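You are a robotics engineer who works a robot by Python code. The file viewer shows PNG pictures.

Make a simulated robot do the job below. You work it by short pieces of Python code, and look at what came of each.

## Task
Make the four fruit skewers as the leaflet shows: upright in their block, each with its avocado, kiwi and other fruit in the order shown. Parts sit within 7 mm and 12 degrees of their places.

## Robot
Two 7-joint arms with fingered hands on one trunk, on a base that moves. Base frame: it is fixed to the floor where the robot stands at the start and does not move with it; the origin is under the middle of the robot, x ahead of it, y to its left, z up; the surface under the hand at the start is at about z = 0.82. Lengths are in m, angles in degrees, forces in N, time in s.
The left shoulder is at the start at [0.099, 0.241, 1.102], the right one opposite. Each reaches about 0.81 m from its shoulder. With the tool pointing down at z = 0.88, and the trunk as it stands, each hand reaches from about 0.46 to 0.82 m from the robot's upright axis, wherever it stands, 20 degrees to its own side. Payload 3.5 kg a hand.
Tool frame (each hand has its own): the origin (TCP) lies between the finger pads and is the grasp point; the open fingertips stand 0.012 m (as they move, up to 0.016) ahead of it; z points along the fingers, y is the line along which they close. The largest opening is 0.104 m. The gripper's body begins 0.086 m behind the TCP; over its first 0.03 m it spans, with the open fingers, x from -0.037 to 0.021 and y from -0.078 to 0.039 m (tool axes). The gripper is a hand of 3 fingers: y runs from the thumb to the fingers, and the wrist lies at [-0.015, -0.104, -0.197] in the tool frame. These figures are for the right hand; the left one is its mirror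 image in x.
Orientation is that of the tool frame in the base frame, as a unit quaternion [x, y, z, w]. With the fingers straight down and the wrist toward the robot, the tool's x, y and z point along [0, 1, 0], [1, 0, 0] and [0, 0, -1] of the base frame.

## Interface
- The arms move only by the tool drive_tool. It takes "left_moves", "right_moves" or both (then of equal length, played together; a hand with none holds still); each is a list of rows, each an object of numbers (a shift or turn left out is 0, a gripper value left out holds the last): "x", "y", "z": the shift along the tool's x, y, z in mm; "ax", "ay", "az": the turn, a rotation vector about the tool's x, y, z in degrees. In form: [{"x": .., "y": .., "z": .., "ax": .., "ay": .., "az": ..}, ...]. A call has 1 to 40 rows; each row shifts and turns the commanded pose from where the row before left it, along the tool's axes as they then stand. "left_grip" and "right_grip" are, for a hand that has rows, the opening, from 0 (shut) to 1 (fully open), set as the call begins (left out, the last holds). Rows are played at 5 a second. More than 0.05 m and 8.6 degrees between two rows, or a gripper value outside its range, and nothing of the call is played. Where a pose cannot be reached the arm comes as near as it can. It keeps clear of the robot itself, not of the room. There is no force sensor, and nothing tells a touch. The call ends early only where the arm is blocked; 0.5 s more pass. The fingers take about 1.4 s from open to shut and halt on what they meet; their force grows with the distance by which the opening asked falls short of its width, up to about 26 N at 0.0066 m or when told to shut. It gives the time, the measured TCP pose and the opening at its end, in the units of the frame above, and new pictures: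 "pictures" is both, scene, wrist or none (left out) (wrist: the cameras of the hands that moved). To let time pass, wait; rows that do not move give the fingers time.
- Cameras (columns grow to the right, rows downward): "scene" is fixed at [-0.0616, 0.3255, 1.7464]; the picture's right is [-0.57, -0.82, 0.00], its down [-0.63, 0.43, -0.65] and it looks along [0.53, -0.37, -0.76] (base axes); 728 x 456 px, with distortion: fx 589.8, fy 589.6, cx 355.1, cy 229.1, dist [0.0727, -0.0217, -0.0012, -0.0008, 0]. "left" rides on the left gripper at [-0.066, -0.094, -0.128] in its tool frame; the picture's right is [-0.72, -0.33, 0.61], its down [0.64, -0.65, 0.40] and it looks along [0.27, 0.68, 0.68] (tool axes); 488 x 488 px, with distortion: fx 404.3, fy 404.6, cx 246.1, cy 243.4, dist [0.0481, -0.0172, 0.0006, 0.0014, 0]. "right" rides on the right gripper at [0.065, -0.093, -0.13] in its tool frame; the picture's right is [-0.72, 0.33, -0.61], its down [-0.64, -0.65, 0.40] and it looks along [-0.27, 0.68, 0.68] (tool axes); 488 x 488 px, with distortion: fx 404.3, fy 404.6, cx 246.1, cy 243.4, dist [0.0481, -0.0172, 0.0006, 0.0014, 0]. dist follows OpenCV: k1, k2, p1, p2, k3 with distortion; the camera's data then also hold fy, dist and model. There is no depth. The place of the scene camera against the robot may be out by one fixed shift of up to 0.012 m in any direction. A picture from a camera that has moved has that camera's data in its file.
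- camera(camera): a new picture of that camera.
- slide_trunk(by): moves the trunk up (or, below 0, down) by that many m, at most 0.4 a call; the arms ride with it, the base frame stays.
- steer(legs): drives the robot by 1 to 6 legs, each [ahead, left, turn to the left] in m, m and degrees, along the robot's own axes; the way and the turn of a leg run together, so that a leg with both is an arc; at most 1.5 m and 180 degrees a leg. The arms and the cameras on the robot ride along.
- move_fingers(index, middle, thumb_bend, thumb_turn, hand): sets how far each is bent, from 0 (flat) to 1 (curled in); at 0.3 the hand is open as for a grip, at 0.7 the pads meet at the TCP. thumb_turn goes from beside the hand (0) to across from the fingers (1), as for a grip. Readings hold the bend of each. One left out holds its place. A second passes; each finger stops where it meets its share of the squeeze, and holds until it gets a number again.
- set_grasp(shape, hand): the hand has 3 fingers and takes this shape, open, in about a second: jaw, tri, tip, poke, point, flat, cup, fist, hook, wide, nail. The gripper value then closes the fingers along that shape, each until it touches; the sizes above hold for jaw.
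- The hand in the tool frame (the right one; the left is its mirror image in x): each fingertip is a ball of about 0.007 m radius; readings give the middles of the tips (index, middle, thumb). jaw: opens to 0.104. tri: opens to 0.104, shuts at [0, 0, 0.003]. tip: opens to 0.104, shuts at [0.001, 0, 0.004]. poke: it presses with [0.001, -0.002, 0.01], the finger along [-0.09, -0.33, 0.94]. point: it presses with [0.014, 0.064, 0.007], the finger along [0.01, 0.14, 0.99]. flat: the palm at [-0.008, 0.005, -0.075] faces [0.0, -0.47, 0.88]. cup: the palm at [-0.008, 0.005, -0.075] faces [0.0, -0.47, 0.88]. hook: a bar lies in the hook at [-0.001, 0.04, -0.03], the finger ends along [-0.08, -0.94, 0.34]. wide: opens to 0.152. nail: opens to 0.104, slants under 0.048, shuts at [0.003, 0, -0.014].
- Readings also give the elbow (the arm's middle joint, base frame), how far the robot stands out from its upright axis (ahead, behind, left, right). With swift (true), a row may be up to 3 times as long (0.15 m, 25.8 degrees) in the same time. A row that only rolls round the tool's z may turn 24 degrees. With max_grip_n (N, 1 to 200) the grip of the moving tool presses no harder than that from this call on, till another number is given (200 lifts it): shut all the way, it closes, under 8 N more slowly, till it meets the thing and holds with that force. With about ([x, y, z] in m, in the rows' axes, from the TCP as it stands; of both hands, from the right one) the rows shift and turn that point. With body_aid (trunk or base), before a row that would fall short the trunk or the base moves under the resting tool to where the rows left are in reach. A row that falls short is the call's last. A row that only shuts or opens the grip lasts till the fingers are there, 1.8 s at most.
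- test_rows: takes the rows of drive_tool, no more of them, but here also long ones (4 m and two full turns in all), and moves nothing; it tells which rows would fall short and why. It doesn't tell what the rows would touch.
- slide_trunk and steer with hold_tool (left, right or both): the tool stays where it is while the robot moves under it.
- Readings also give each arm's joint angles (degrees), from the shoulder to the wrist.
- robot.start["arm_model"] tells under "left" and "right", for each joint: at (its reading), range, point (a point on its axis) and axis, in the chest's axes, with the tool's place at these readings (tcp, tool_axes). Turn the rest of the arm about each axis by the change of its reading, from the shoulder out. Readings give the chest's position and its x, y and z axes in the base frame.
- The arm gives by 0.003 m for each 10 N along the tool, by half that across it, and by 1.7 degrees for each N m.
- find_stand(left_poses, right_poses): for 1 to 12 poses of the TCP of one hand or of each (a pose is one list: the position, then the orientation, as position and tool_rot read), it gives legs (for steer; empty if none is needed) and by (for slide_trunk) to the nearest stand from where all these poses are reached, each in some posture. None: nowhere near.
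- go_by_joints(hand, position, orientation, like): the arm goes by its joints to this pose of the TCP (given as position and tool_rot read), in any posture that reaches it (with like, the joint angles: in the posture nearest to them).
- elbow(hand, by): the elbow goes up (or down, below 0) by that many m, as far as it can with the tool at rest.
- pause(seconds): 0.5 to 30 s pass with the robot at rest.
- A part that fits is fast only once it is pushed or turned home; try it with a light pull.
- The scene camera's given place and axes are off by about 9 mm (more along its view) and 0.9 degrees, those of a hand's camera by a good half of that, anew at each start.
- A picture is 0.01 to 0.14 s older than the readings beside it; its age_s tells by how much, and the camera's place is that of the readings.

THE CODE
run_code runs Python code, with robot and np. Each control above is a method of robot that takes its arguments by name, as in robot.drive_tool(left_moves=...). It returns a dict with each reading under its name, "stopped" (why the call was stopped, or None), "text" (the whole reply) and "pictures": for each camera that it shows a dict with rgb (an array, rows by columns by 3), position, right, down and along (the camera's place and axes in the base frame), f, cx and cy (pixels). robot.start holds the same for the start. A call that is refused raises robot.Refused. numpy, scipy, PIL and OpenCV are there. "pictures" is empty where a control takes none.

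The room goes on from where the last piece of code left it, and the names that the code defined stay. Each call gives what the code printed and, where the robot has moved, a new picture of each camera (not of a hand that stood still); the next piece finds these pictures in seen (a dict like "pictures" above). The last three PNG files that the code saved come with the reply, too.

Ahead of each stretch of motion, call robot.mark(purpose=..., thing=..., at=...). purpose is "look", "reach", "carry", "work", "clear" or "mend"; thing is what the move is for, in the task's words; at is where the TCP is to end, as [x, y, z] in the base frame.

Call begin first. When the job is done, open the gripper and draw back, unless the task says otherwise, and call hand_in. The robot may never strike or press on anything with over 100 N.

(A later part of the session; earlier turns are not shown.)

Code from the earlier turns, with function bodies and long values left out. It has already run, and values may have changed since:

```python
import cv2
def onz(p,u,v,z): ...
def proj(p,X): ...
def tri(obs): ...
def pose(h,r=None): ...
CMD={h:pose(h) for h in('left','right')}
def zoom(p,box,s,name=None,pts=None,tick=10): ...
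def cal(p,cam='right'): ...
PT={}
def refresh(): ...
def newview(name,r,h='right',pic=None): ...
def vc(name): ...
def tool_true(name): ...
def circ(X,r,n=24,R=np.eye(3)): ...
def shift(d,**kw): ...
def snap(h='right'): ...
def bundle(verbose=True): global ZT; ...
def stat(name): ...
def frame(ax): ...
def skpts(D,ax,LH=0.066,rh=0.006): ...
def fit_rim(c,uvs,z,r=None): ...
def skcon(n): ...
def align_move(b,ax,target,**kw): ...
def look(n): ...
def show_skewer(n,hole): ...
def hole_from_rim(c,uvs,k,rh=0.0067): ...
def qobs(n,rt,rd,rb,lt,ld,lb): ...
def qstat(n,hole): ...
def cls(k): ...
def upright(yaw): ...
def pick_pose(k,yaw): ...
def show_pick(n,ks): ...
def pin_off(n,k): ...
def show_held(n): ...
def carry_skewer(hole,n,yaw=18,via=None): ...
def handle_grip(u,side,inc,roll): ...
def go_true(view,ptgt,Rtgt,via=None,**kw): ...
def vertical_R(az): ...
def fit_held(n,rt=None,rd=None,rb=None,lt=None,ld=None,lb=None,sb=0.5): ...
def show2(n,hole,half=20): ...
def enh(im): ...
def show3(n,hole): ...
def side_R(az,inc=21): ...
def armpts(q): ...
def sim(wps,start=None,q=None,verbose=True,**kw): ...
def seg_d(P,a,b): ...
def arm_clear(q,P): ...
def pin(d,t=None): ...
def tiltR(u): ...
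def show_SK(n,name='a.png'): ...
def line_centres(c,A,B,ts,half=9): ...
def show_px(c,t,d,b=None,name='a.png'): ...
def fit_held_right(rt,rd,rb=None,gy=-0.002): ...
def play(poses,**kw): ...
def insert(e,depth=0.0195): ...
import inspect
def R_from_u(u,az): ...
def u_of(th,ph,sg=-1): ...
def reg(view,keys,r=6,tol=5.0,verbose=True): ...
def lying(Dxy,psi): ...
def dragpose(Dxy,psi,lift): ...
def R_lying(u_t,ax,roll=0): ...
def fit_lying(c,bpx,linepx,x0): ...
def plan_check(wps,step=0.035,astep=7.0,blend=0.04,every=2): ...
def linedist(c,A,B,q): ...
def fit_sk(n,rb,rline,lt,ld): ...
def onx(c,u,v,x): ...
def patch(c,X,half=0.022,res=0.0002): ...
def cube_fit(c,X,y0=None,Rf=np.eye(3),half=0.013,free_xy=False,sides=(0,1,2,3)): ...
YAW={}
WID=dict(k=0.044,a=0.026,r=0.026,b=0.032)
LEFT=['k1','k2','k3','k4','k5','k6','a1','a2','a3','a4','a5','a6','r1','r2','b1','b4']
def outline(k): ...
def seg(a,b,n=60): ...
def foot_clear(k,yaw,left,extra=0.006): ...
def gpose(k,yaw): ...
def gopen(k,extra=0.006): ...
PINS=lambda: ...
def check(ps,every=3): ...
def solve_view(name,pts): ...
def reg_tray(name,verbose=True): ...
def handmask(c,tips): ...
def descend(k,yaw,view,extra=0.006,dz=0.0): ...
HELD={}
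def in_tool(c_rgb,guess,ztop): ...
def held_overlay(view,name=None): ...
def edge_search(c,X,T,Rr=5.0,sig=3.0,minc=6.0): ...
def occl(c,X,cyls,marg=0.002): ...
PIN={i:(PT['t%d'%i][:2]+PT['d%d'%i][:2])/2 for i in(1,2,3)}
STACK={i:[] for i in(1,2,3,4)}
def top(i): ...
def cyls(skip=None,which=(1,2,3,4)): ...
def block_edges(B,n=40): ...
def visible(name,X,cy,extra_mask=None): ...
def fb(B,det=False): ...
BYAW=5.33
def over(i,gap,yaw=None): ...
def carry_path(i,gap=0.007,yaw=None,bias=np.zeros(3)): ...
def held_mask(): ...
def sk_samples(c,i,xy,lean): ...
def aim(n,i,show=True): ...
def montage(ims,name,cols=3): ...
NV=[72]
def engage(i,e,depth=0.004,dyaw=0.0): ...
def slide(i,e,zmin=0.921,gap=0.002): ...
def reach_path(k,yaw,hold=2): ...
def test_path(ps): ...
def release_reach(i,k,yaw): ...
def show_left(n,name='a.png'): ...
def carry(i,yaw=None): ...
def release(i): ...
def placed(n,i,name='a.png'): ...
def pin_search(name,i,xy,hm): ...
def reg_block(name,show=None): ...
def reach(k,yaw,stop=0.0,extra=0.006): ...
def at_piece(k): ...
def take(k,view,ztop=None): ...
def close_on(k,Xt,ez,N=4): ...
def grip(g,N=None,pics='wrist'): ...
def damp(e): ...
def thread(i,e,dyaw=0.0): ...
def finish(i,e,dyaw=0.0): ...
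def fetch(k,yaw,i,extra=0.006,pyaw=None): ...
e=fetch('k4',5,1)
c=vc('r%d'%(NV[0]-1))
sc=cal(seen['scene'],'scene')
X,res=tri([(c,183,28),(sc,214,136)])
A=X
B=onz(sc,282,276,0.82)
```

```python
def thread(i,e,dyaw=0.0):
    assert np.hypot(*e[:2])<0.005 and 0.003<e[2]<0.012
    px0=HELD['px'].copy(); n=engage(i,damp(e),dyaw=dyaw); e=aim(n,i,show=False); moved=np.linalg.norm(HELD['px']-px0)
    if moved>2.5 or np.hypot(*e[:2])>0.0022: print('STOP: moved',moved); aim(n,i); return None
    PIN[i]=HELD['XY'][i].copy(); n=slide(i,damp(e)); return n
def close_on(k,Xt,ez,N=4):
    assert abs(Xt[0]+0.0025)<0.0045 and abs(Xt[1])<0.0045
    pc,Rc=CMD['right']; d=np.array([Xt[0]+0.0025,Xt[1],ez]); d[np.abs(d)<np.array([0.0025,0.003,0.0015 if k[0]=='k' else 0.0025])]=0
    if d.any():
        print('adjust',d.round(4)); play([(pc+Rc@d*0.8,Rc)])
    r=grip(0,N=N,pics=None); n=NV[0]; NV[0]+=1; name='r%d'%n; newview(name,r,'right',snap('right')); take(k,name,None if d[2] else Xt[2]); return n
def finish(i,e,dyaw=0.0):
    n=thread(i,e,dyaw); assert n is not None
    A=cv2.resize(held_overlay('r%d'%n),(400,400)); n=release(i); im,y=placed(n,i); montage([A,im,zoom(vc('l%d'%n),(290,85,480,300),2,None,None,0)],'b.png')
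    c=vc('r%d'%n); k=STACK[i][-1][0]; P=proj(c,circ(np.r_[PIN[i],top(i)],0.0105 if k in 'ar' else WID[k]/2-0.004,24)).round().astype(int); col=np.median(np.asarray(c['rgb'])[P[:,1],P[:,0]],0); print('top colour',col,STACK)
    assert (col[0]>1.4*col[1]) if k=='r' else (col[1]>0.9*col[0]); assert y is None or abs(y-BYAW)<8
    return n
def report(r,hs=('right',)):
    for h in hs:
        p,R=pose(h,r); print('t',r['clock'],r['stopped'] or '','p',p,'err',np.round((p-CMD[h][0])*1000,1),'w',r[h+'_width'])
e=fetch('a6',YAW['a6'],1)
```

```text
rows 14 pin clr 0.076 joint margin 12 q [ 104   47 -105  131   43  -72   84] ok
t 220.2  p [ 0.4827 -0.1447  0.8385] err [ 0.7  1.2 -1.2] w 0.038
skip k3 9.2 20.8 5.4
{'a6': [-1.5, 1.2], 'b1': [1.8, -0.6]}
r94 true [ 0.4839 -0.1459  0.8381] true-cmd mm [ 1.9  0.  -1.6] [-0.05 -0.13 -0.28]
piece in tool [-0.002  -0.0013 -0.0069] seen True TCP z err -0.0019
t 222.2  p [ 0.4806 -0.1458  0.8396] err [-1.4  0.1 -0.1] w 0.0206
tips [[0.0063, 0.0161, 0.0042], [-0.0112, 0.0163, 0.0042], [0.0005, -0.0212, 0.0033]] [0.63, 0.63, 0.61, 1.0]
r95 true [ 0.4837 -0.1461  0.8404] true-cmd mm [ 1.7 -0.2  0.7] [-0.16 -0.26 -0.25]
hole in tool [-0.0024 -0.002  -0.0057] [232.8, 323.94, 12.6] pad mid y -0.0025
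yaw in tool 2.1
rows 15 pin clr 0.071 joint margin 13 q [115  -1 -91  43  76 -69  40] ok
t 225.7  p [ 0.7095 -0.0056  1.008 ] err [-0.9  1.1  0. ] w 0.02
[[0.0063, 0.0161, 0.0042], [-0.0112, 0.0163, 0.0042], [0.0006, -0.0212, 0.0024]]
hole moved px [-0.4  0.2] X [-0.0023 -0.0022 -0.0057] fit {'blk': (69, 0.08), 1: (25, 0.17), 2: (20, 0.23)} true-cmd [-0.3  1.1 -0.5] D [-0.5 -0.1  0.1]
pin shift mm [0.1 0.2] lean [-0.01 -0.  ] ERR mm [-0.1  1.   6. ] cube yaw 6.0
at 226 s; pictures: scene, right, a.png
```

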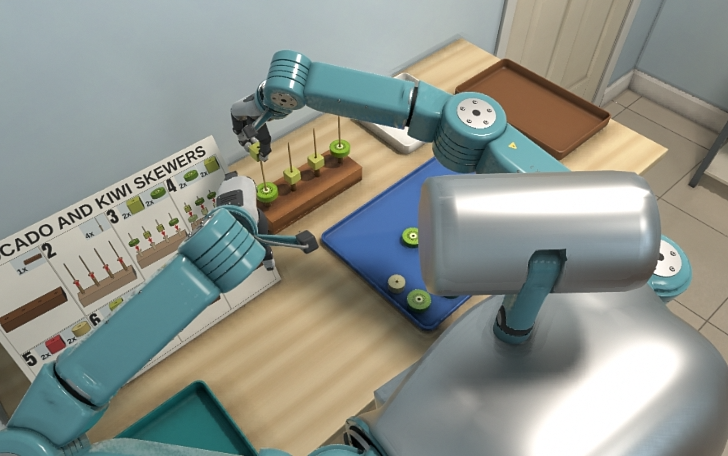

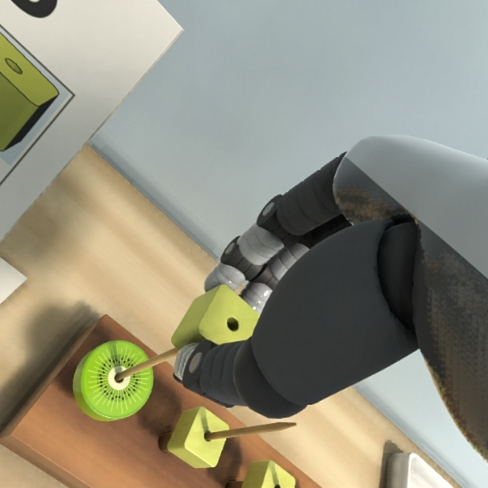

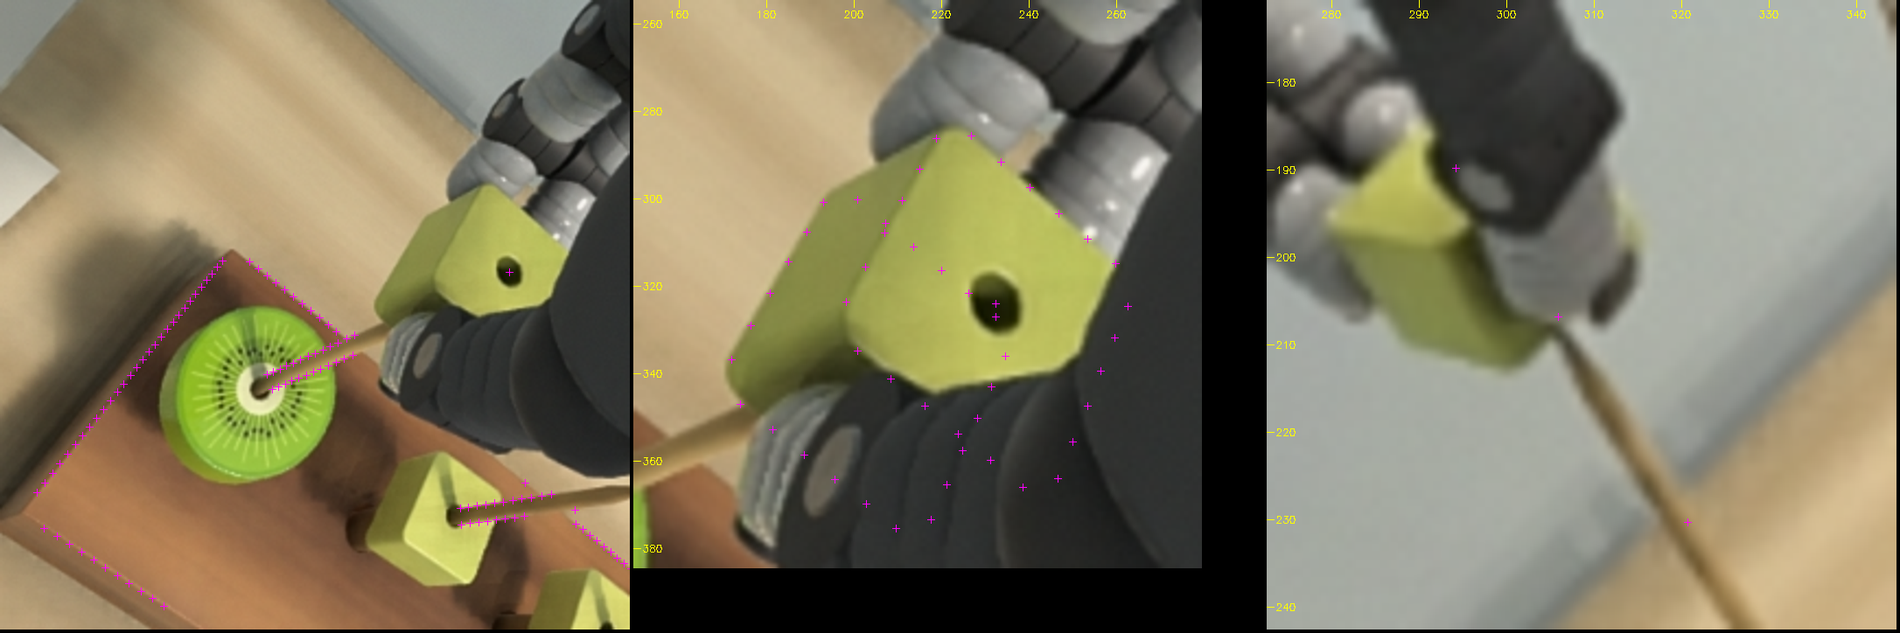

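```python
n=finish(1,e)
c=vc('r94'); zoom(c,(0,200,400,488),2,'a.png',proj(c,np.array([PT[k] for k in LEFT])),0);
```

```text
t 226.8  p [ 0.7106 -0.0067  0.9973] err [-0.   0.7 -0.2] w 0.02
hole moved px [ 0. -0.] X [-0.0023 -0.0022 -0.0057] fit {'blk': (68, 0.11), 1: (21, 0.24), 2: (16, 0.22)} true-cmd [-0.3  0.8 -0.3] D [ 0.  -0.  -0.2]
pin shift mm [0.1 0.1] lean [-0.07 -0.14] ERR mm [ 0.3  0.2 -4.3] cube yaw 6.0
slide 0.0766 left to fall 0.0049
t 228.6  p [ 0.7096 -0.0078  0.9204] err [-1.  -0.4 -0.5] w 0.02
t 231.3  p [ 0.712  -0.0082  1.0101] err [ 1.4 -0.8  0.1] w 0.0344
skewer 1 shift [ 0. -0.] lean [-0.05 -0.12]
cube yaw 6.9 off 1.5
top colour [232.5 235.  118.5] {1: ['k4', 'a6'], 2: ['a4'], 3: ['a2'], 4: ['k1']}
at 231 s; pictures: scene, right, b.png, a.png
```

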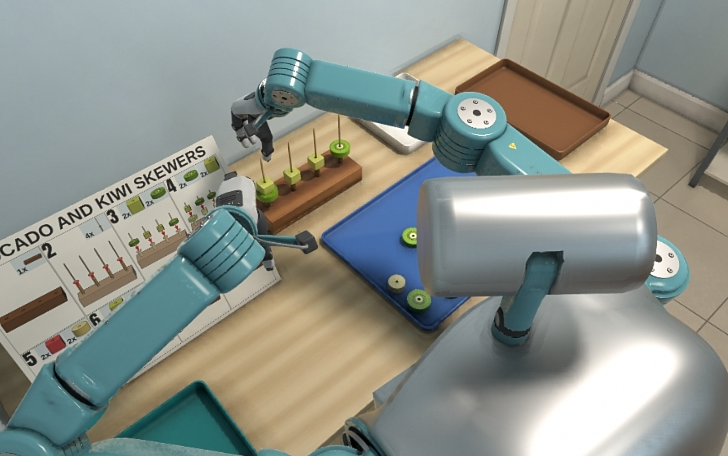

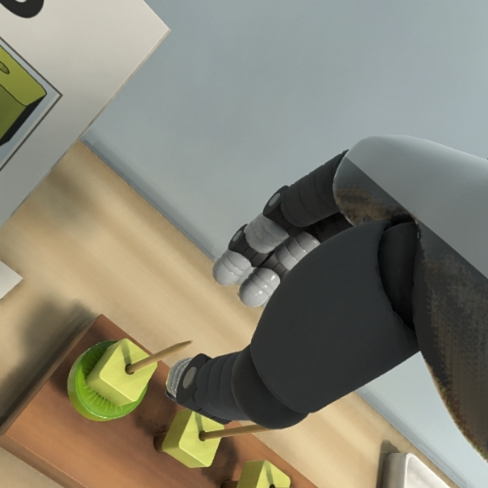

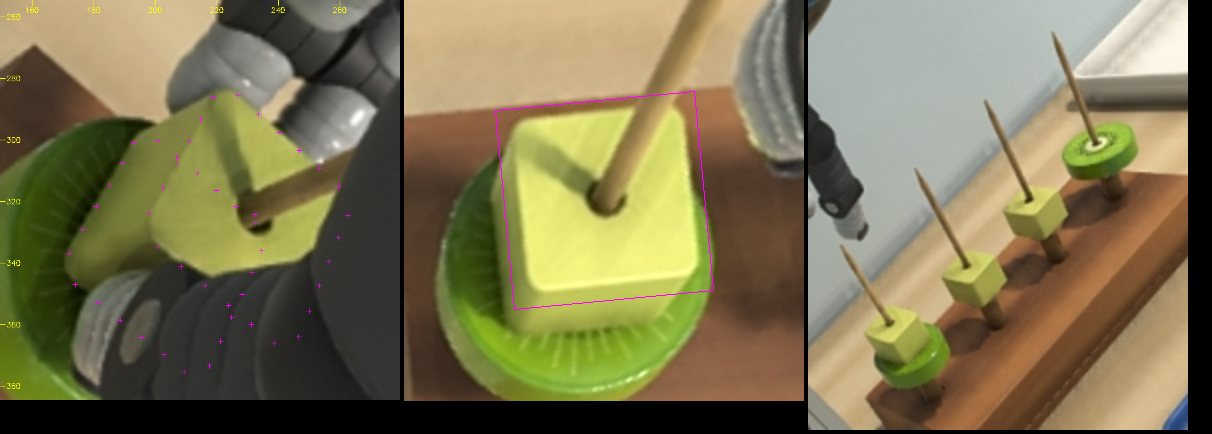

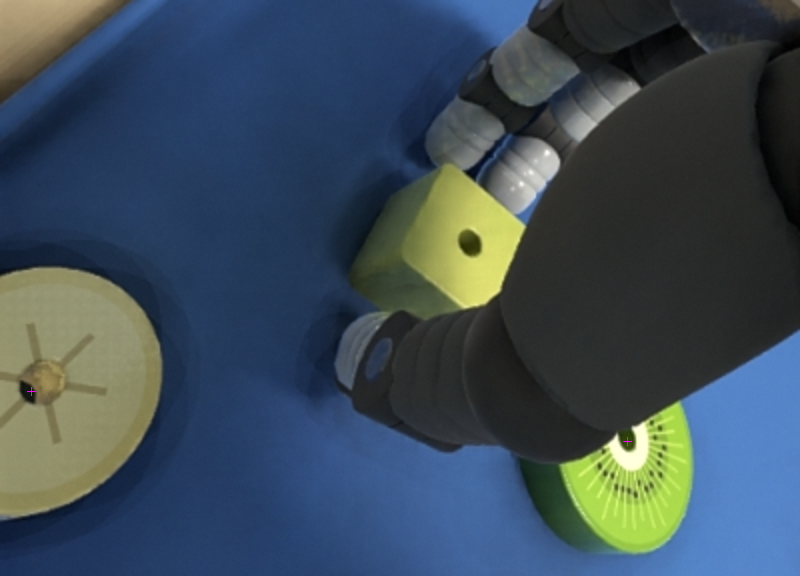

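```python
src=inspect.getsource(reg_tray).replace("or d>0.42: continue","or d>0.42 or (c['position'][2]-PT[k][2])/d>0.9: continue"); exec(src)
print([(y,foot_clear('k3',y,LEFT)) for y in(-25,-18,-10,45,55,65)])
e=fetch('k3',-18,2)
```

```text
[(-25, (19, 'r2')), (-18, (13, 'r2')), (-10, (8, 'r2')), (45, (14, 'r2')), (55, (22, 'r2')), (65, (28, 'r2'))]
rows 15 pin clr 0.075 joint margin 12 q [ 104   49 -106  131   44  -87  105] ok
t 234.6  p [ 0.4847 -0.2036  0.8366] err [-0.8  1.7 -0.9] w 0.0547
{'k3': [0.3, -0.1]}
r100 true [ 0.4849 -0.204   0.8375] true-cmd mm [-0.6  1.3 -0. ] [-0.05 -0.19 -0.16]
piece in tool [-0.0031  0.0003  0.0005] seen True TCP z err -0.0003
t 235.9  p [ 0.4848 -0.2036  0.8369] err [-0.7  1.7 -0.6] w 0.0377
tips [[0.006, 0.0243, 0.0029], [-0.0122, 0.0248, 0.004], [0.0003, -0.0259, 0.0033]] [0.57, 0.56, 0.55, 1.0]
r101 true [ 0.4847 -0.2037  0.8374] true-cmd mm [-0.8  1.7 -0.1] [-0.01 -0.19 -0.17]
hole in tool [-0.0036 -0.0005  0.0005] [227.17, 326.56, 12.1] pad mid y -0.0007
rows 15 pin clr 0.069 joint margin 13 q [115  10 -92  54  76 -69  42] ok
t 239.3  p [ 0.7156 -0.0693  1.006 ] err [ 1.1  0.7 -0.2] w 0.0367
[[0.0058, 0.023, 0.0038], [-0.0122, 0.0248, 0.004], [-0.0002, -0.027, 0.0021]]
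hole moved px [1.4 0.9] X [-0.0043 -0.0003  0.0005] fit {'blk': (38, 0.02), 1: (24, 0.4), 2: (15, 0.41), 3: (7, 0.5)} true-cmd [ 0.4  0.4 -0.3] D [ 0.   0.2 -0.2]
pin shift mm [0.1 0.1] lean [-0.04 -0.07] ERR mm [ 1.  -0.4  6.2] cube yaw None
at 239 s; pictures: scene, right, a.png
```

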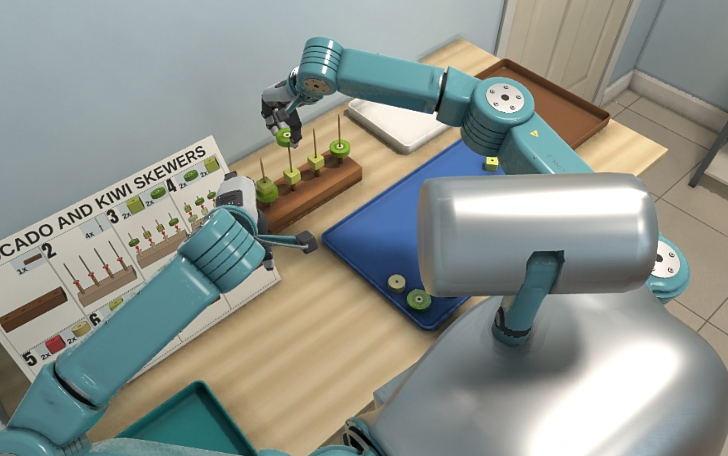

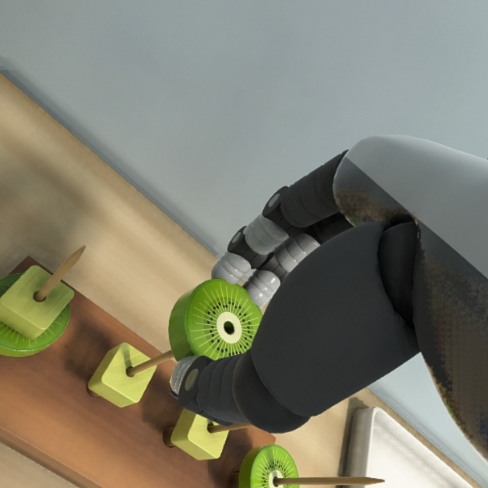

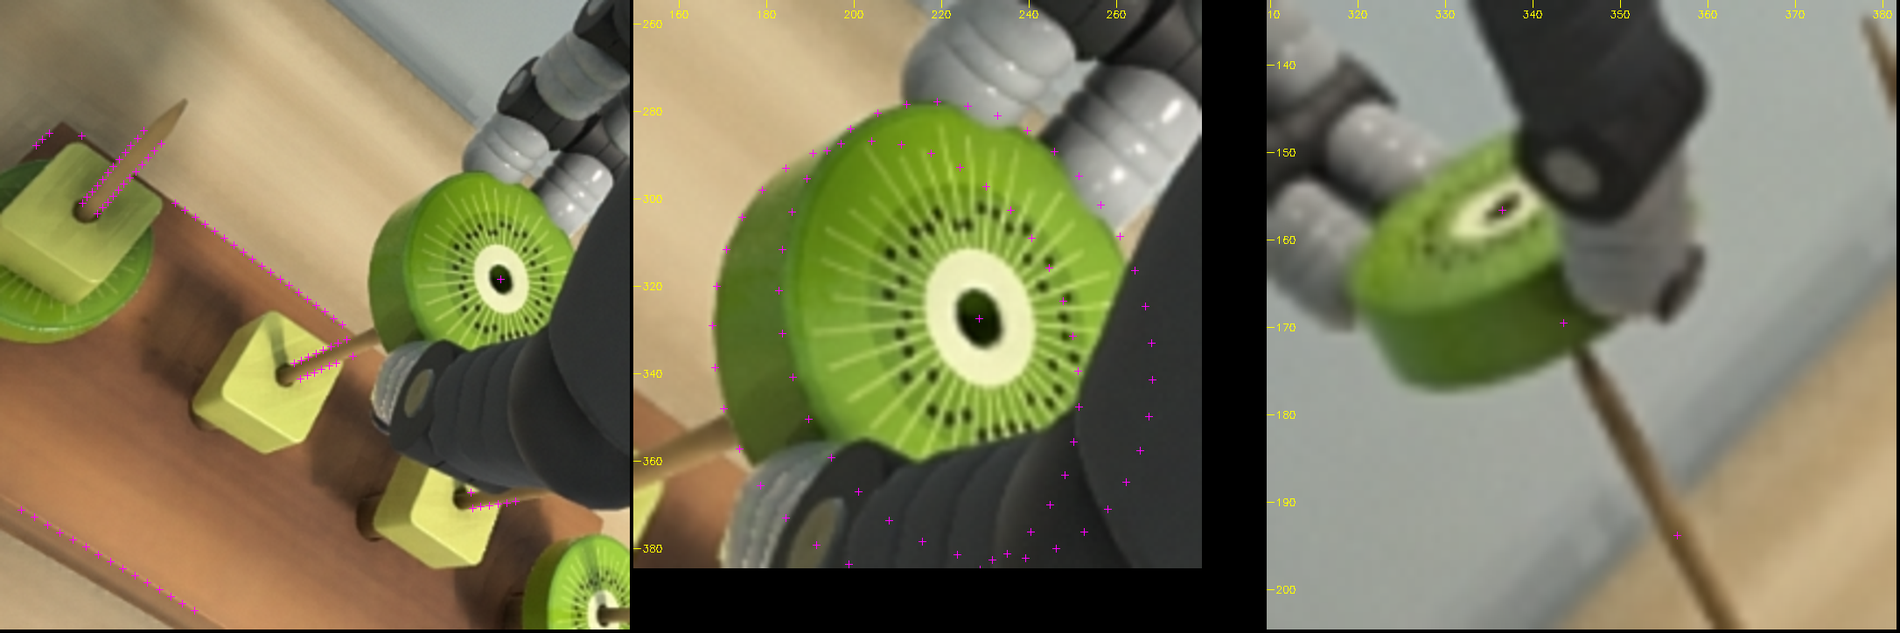

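```python
n=finish(2,e)
print([(y,foot_clear('k2',y,LEFT)) for y in(-10,0,5,15)])
e=fetch('k2',0,3)
```

```text
t 240.5  p [ 0.7145 -0.0695  0.9952] err [ 0.4  0.2 -0.5] w 0.0353
hole moved px [-0.8 -0.1] X [-0.004  -0.0006  0.0005] fit {'blk': (35, 0.05), 1: (24, 0.49), 2: (12, 0.35), 4: (17, 0.14)} true-cmd [-0.5  0.2 -0.2] D [-0.3  0.3 -0.6]
pin shift mm [0.  0.1] lean [0. 0.] ERR mm [-0.5 -0.  -4.3] cube yaw None
slide 0.0714 left to fall 0.002
t 242.1  p [ 0.7146 -0.0691  0.9247] err [0.1 0.8 0.5] w 0.0349
t 244.8  p [ 0.7141 -0.0686  1.0096] err [-0.4  1.3 -0.4] w 0.0533
skewer 2 shift [ 0. -0.] lean [0.06 0.08]
top colour [165.  212.   66.5] {1: ['k4', 'a6'], 2: ['a4', 'k3'], 3: ['a2'], 4: ['k1']}
[(-10, (24, 'holder')), (0, (23, 'holder')), (5, (24, 'holder')), (15, (15, 'a3'))]
rows 17 pin clr 0.076 joint margin 17 q [ 104   86 -106  126   52  -52   53] ok
t 248.8  p [ 0.4757 -0.3709  0.8369] err [-0.5  1.9 -0.6] w 0.0533
{'k2': [0.1, -0.4], 'a3': [-0.0, -0.0], 'r1': [-0.2, 0.1]}
r106 true [ 0.4755 -0.371   0.8371] true-cmd mm [-0.7  1.8 -0.4] [ 0.03 -0.13  0.09]
piece in tool [-0.0039 -0.      0.0001] seen True TCP z err -0.0007
t 250.1  p [ 0.4752 -0.3703  0.8375] err [-1.   2.5  0. ] w 0.0344
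tips [[0.0068, 0.0237, 0.0033], [-0.0109, 0.0253, 0.0038], [0.0004, -0.0264, 0.0034]] [0.57, 0.56, 0.56, 1.0]
r107 true [ 0.4754 -0.3708  0.8377] true-cmd mm [-0.8  2.1  0.2] [ 0.1  -0.11  0.07]
hole in tool [-0.0055 -0.0006  0.0004] [230.37, 329.55, 12.0] pad mid y -0.00095
rows 18 pin clr 0.069 joint margin 17 q [113  18 -89  57  75 -68  37] ok
t 254.2  p [ 0.7213 -0.1307  1.007 ] err [0.5 0.5 0.9] w 0.0349
[[0.0059, 0.0229, 0.0025], [-0.0109, 0.0253, 0.0038], [0.0004, -0.0264, 0.0034]]
hole moved px [ 0.5 -0.6] X [-0.0055 -0.0003  0.0004] fit {'blk': (37, 0.09), 2: (22, 0.33), 3: (15, 0.35), 4: (15, 0.51)} true-cmd [-0.9  0.4  1. ] D [-0.   0.2 -0.2]
pin shift mm [ 0. -0.] lean [-0.02 -0.04] ERR mm [-0.   0.4  7.5] cube yaw None
at 254 s; pictures: scene, right, b.png, a.png
```

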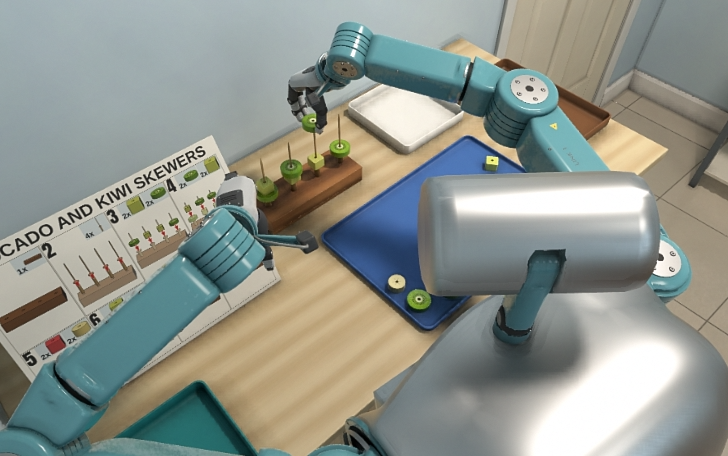

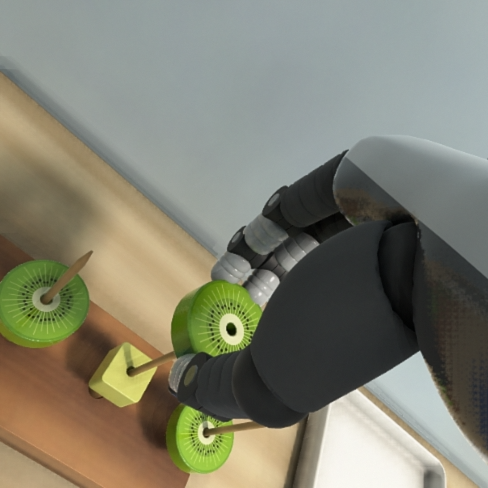

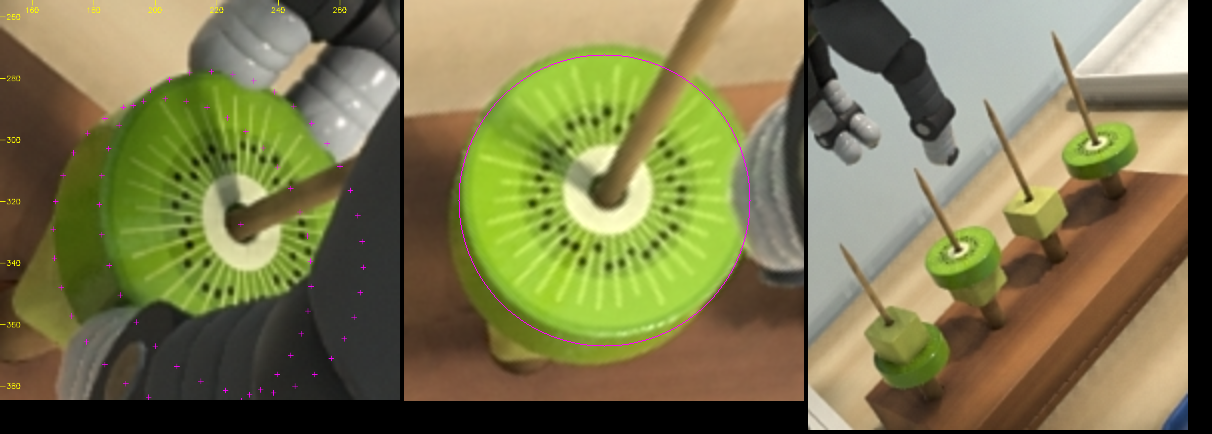

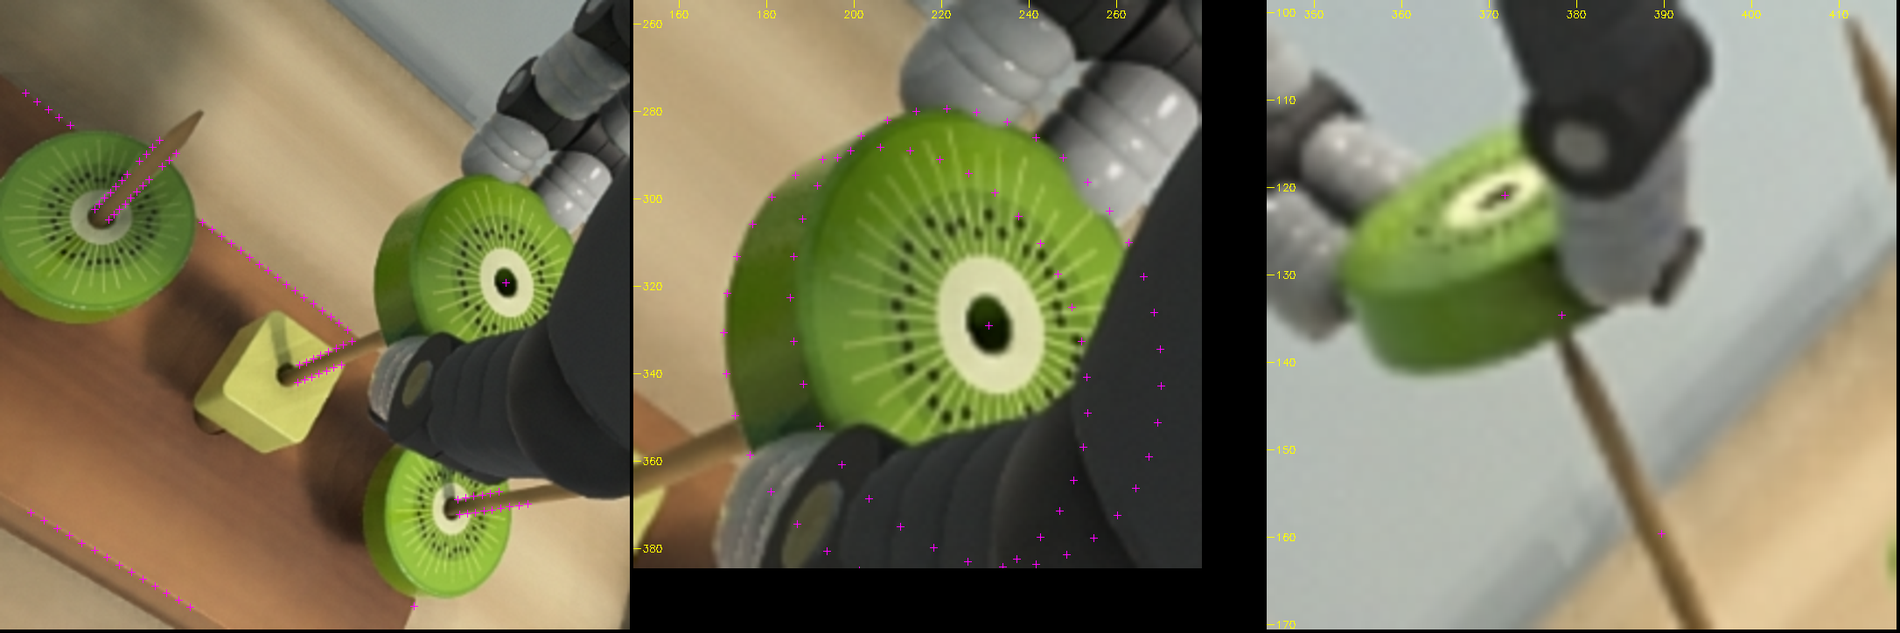

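```python
n=finish(3,e)
print(foot_clear('a1',YAW['a1'],LEFT))
e=fetch('a1',YAW['a1'],4)
```

```text
t 256.2  p [ 0.7215 -0.1307  0.9943] err [ 0.9  1.  -0.7] w 0.0345
hole moved px [0. 0.] X [-0.0055 -0.0003  0.0004] fit {'blk': (36, 0.09), 2: (22, 0.26), 3: (9, 0.29), 4: (10, 0.51)} true-cmd [-0.2  0.6 -0.3] D [ 0.2  0.4 -0.2]
pin shift mm [-0.  0.] lean [-0.02 -0.03] ERR mm [ 0.5 -0.  -4.9] cube yaw None
slide 0.0709 left to fall 0.002
t 257.9  p [ 0.7202 -0.1304  0.9226] err [-0.2  1.3 -1.6] w 0.0353
t 261.3  p [ 0.7209 -0.1311  1.0092] err [ 0.5  0.6 -0.8] w 0.055
skewer 3 shift [ 0.1 -0.1] lean [0.02 0.  ]
top colour [155. 200.  61.] {1: ['k4', 'a6'], 2: ['a4', 'k3'], 3: ['a2', 'k2'], 4: ['k1']}
(54, 'b4')
rows 17 pin clr 0.075 joint margin 43 q [ 92  75 -89  74 121 -57 -57] ok
t 265.7  p [ 0.5415 -0.4783  0.8406] err [-0.6  1.3  0.9] w 0.0388
{'a1': [0.1, -0.3], 'r1': [-0.1, 0.5]}
r112 true [ 0.5413 -0.4788  0.8401] true-cmd mm [-0.8  0.7  0.4] [ 0.09  0.09 -0.1 ]
piece in tool [-0.0029 -0.0001 -0.0048] seen True TCP z err 0.0001
t 267.0  p [ 0.5416 -0.4782  0.8408] err [-0.5  1.4  1.1] w 0.0223
tips [[0.0056, 0.018, 0.0035], [-0.0107, 0.0165, 0.004], [0.0004, -0.0203, 0.0026]] [0.62, 0.62, 0.61, 1.0]
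r113 true [ 0.5413 -0.4789  0.8405] true-cmd mm [-0.8  0.6  0.8] [ 0.1   0.09 -0.1 ]
hole in tool [-0.0025 -0.0019 -0.0045] [231.34, 324.45, 12.8] pad mid y -0.0015
yaw in tool 2.9
rows 18 pin clr 0.072 joint margin 44 q [114  26 -90  57  81 -66  25] ok
t 271.1  p [ 0.7278 -0.196   1.0091] err [-0.1  2.  -0.1] w 0.0211
[[0.0053, 0.0171, 0.0033], [-0.0107, 0.0165, 0.004], [0.0004, -0.0203, 0.0026]]
hole moved px [ 0.1 -0.1] X [-0.0025 -0.0018 -0.0045] fit {'blk': (43, 0.1), 3: (21, 0.29), 4: (24, 0.5)} true-cmd [-0.6  0.9 -0.3] D [ 0.2  1.2 -0.3]
pin shift mm [ 0.1 -0.1] lean [-0.   -0.01] ERR mm [-0.1  1.   6.2] cube yaw 6.6
at 271 s; pictures: scene, right, b.png, a.png
```

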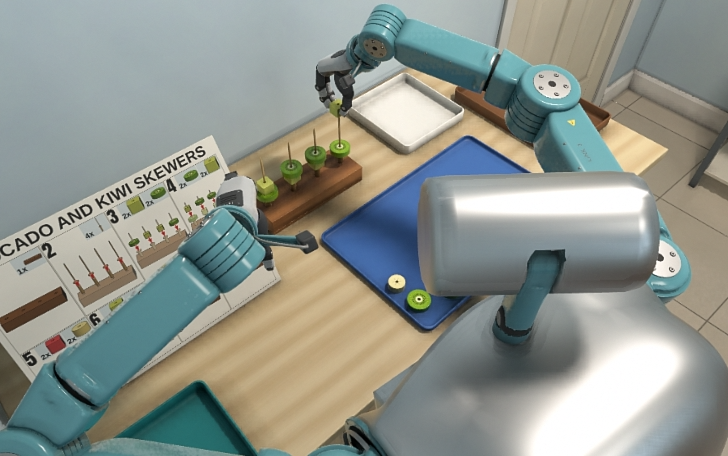

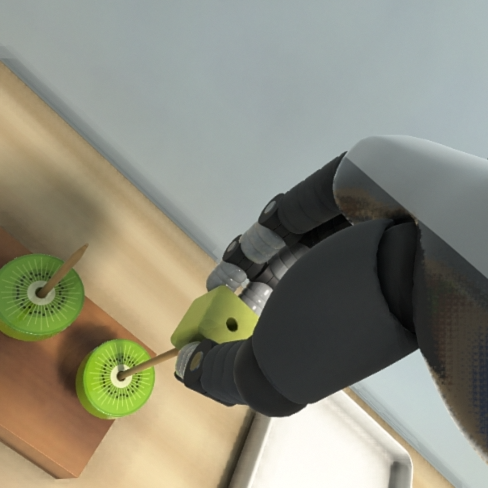

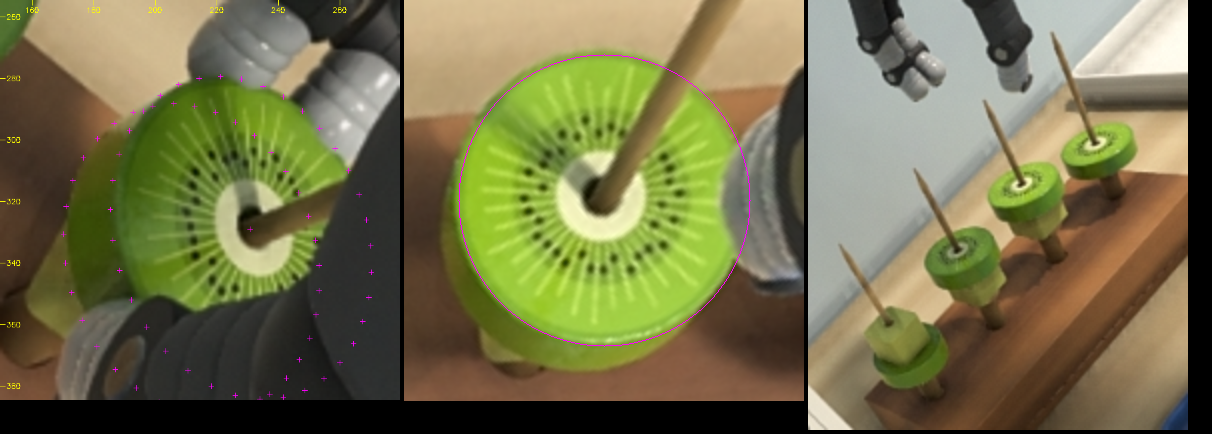

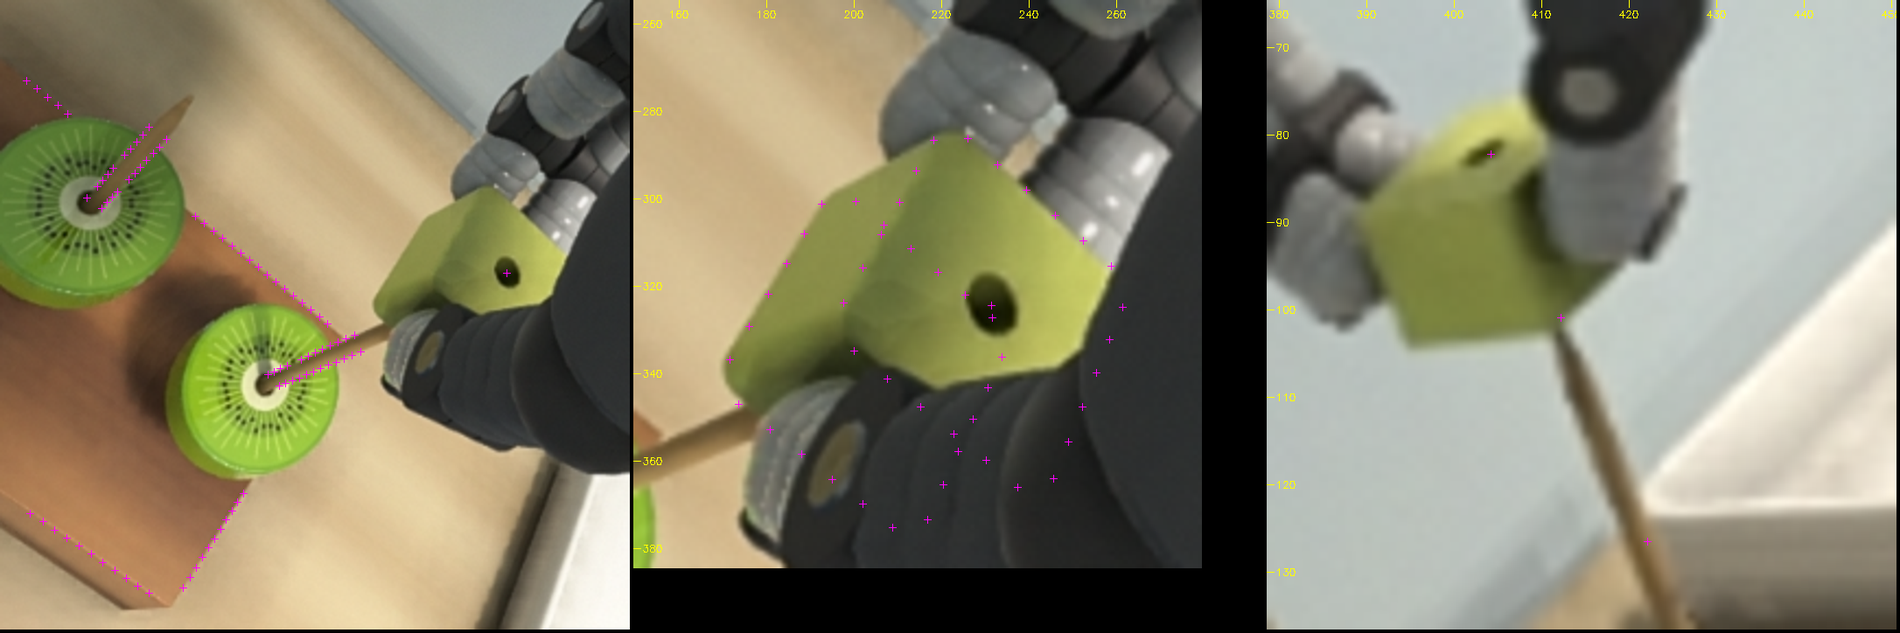

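```python
n=finish(4,e)
print(foot_clear('b4',20,LEFT))
e=fetch('b4',20,4)
```

```text
t 272.2  p [ 0.7265 -0.1982  0.9999] err [-1.5  0.5  1.3] w 0.0229
hole moved px [ 0.4 -1.5] X [-0.0024 -0.0011 -0.0045] fit {'blk': (42, 0.07), 3: (22, 0.32), 4: (22, 0.48)} true-cmd [-1.   0.7  1.5] D [ 0.6  0.1 -0.3]
pin shift mm [ 0.  -0.1] lean [0. 0.] ERR mm [ 0.4  0.2 -2.6] cube yaw 5.0
slide 0.0784 left to fall 0.0037
t 274.6  p [ 0.7269 -0.1982  0.9208] err [-0.7  0.6  0.6] w 0.0226
t 277.0  p [ 0.7267 -0.1977  1.0113] err [-0.9  1.1  1.3] w 0.0361
skewer 4 shift [-0. -0.] lean [-0.02 -0.05]
cube yaw 4.3 off -1.0
top colour [208.5 210.5 107.5] {1: ['k4', 'a6'], 2: ['a4', 'k3'], 3: ['a2', 'k2'], 4: ['k1', 'a1']}
(28, 'holder')
rows 18 pin clr 0.076 joint margin 35 q [ 108  101 -107  106   98  -44  -20] ok
t 280.9  p [ 0.4365 -0.4911  0.8376] err [ 0.5  3.  -0.9] w 0.0433
{'b4': [0.1, 0.3], 'o4': [0.3, -0.1]}
r118 true [ 0.4367 -0.4927  0.8381] true-cmd mm [ 0.7  1.4 -0.4] [ 0.04 -0.14  0.09]
piece in tool [-0.0028 -0.0013 -0.0026] seen True TCP z err -0.0007
t 282.1  p [ 0.4366 -0.4907  0.8377] err [ 0.6  3.4 -0.8] w 0.0281
tips [[0.0049, 0.0195, 0.0037], [-0.0112, 0.0216, 0.0031], [-0.0005, -0.0221, 0.0029]] [0.61, 0.59, 0.59, 1.0]
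r119 true [ 0.4368 -0.4924  0.838 ] true-cmd mm [ 0.8  1.7 -0.5] [ 0.02 -0.13  0.14]
hole in tool [-0.0034 -0.0009 -0.0026] [231.08, 325.15, 12.8] pad mid y -0.0008
rows 20 pin clr 0.07 joint margin 33 q [115  25 -93  57  81 -65  30] ok
t 287.2  p [ 0.7284 -0.1975  1.0096] err [ 1.4 -0.2  2.5] w 0.0228
[[0.0059, 0.016, 0.0039], [-0.0112, 0.0201, 0.0042], [0.0001, -0.0205, 0.0028]]
hole moved px [6.1 3.2] X [-0.0066 -0.0002 -0.0026] fit {'blk': (37, 0.09), 3: (21, 0.26), 4: (17, 0.33)} true-cmd [ 0.7 -0.9  2. ] D [-0.2  0.2  0.7]
pin shift mm [-0. -0.] lean [-0.01 -0.02] ERR mm [ 2.3 -4.   8.5] cube yaw None
at 287 s; pictures: scene, b.png, a.png
```

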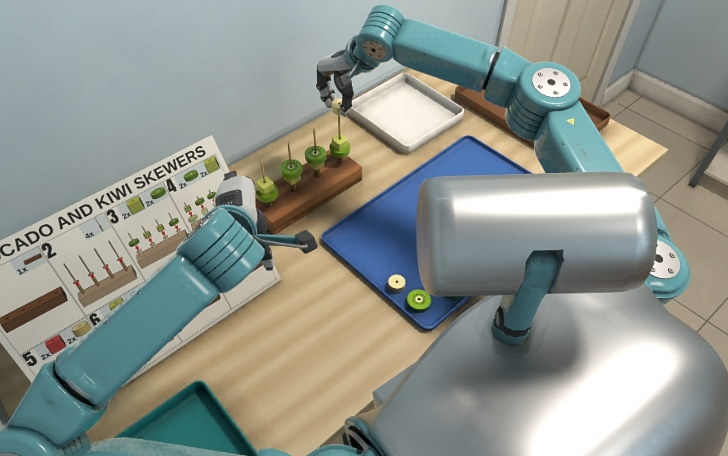

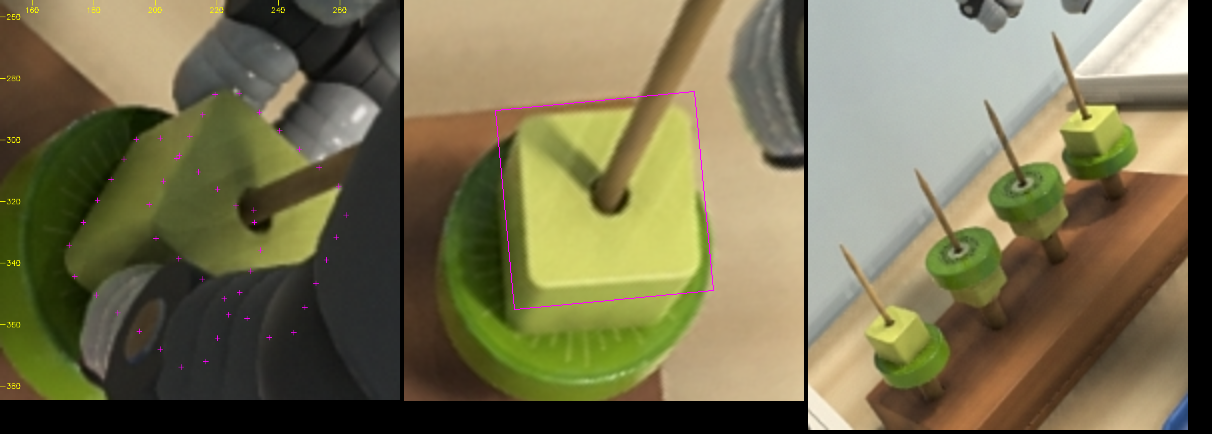

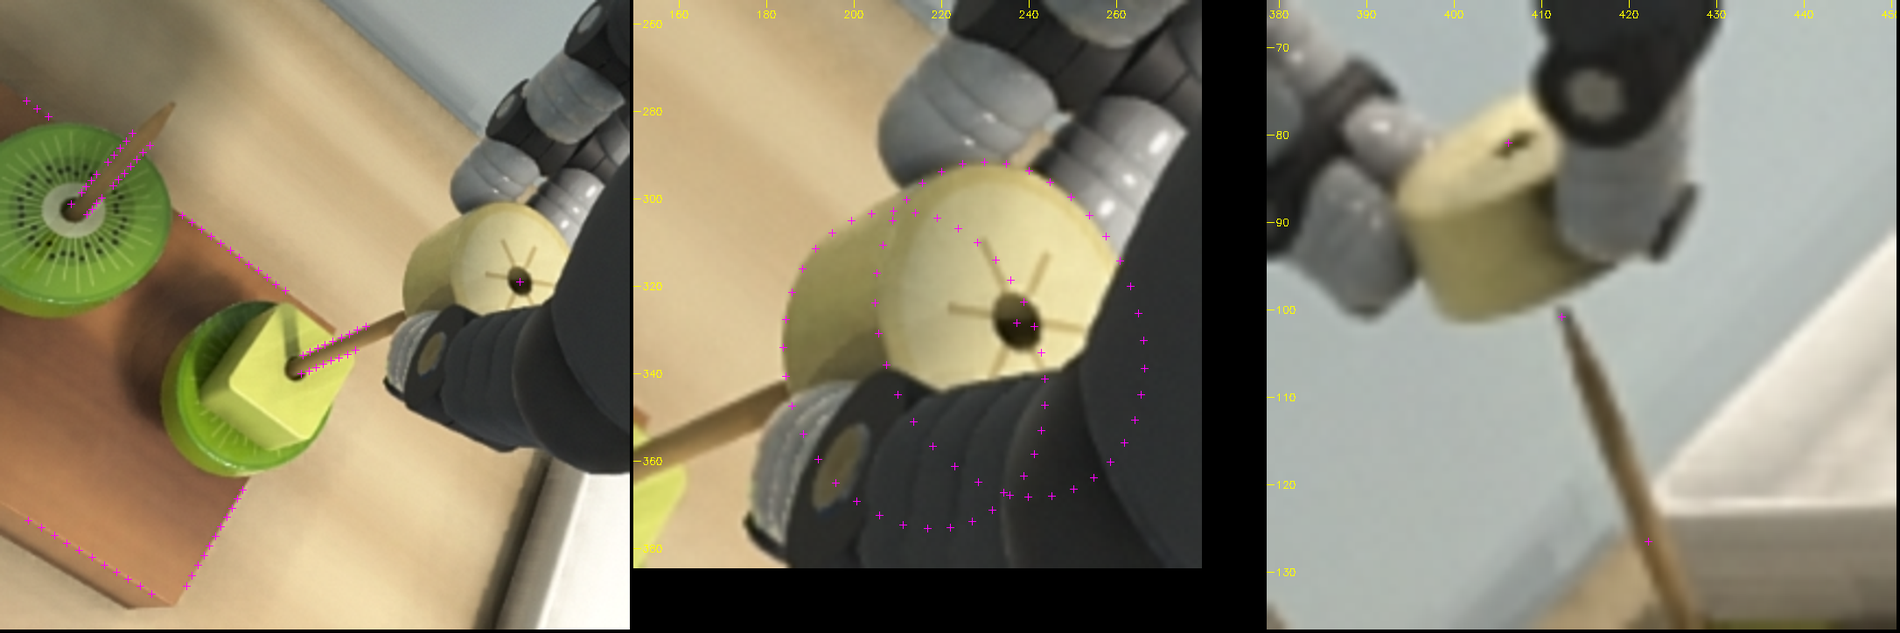

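```python
pic=snap('right'); X,b=in_tool(pic['rgb'],HELD['X'],HELD['X'][2]); print(X,b,HELD['px'],pic.get('age_s'))
```

```text
[-0.0066 -0.0002 -0.0026] (np.float64(237.19), np.float64(328.34), np.float64(11.9)) [237.18 328.34] 0.106
at 287 s; pictures: none, as the robot has not moved
```

```python
ed=damp(e); pc,Rc=CMD['right']; print(ed)
pn=pc+np.r_[-ed[:2],-(ed[2]-0.0038)]
r=play([(pc+(pn-pc)*[0.8,0.8,0.4],Rc),(pn,Rc)],max_grip_n=3); print(r['right_fingertips']); n=NV[0]; NV[0]+=1; look(n); e=aim(n,4)
```

```text
[ 0.0015 -0.0031  0.0075]
t 287.9  p [ 0.725  -0.1938  1.0036] err [-0.5  0.4  0.2] w 0.0228
[[0.0059, 0.016, 0.0039], [-0.0112, 0.0201, 0.0042], [0.0001, -0.0205, 0.0028]]
hole moved px [0. 0.] X [-0.0066 -0.0002 -0.0026] fit {'blk': (40, 0.04), 3: (23, 0.33), 4: (11, 0.38)} true-cmd [ 0.1 -0.   0.3] D [-0.   0.   0.2]
pin shift mm [-0.1  0. ] lean [-0.02 -0.03] ERR mm [ 0.2 -0.1  3.1] cube yaw None
at 288 s; pictures: scene, right, a.png
```

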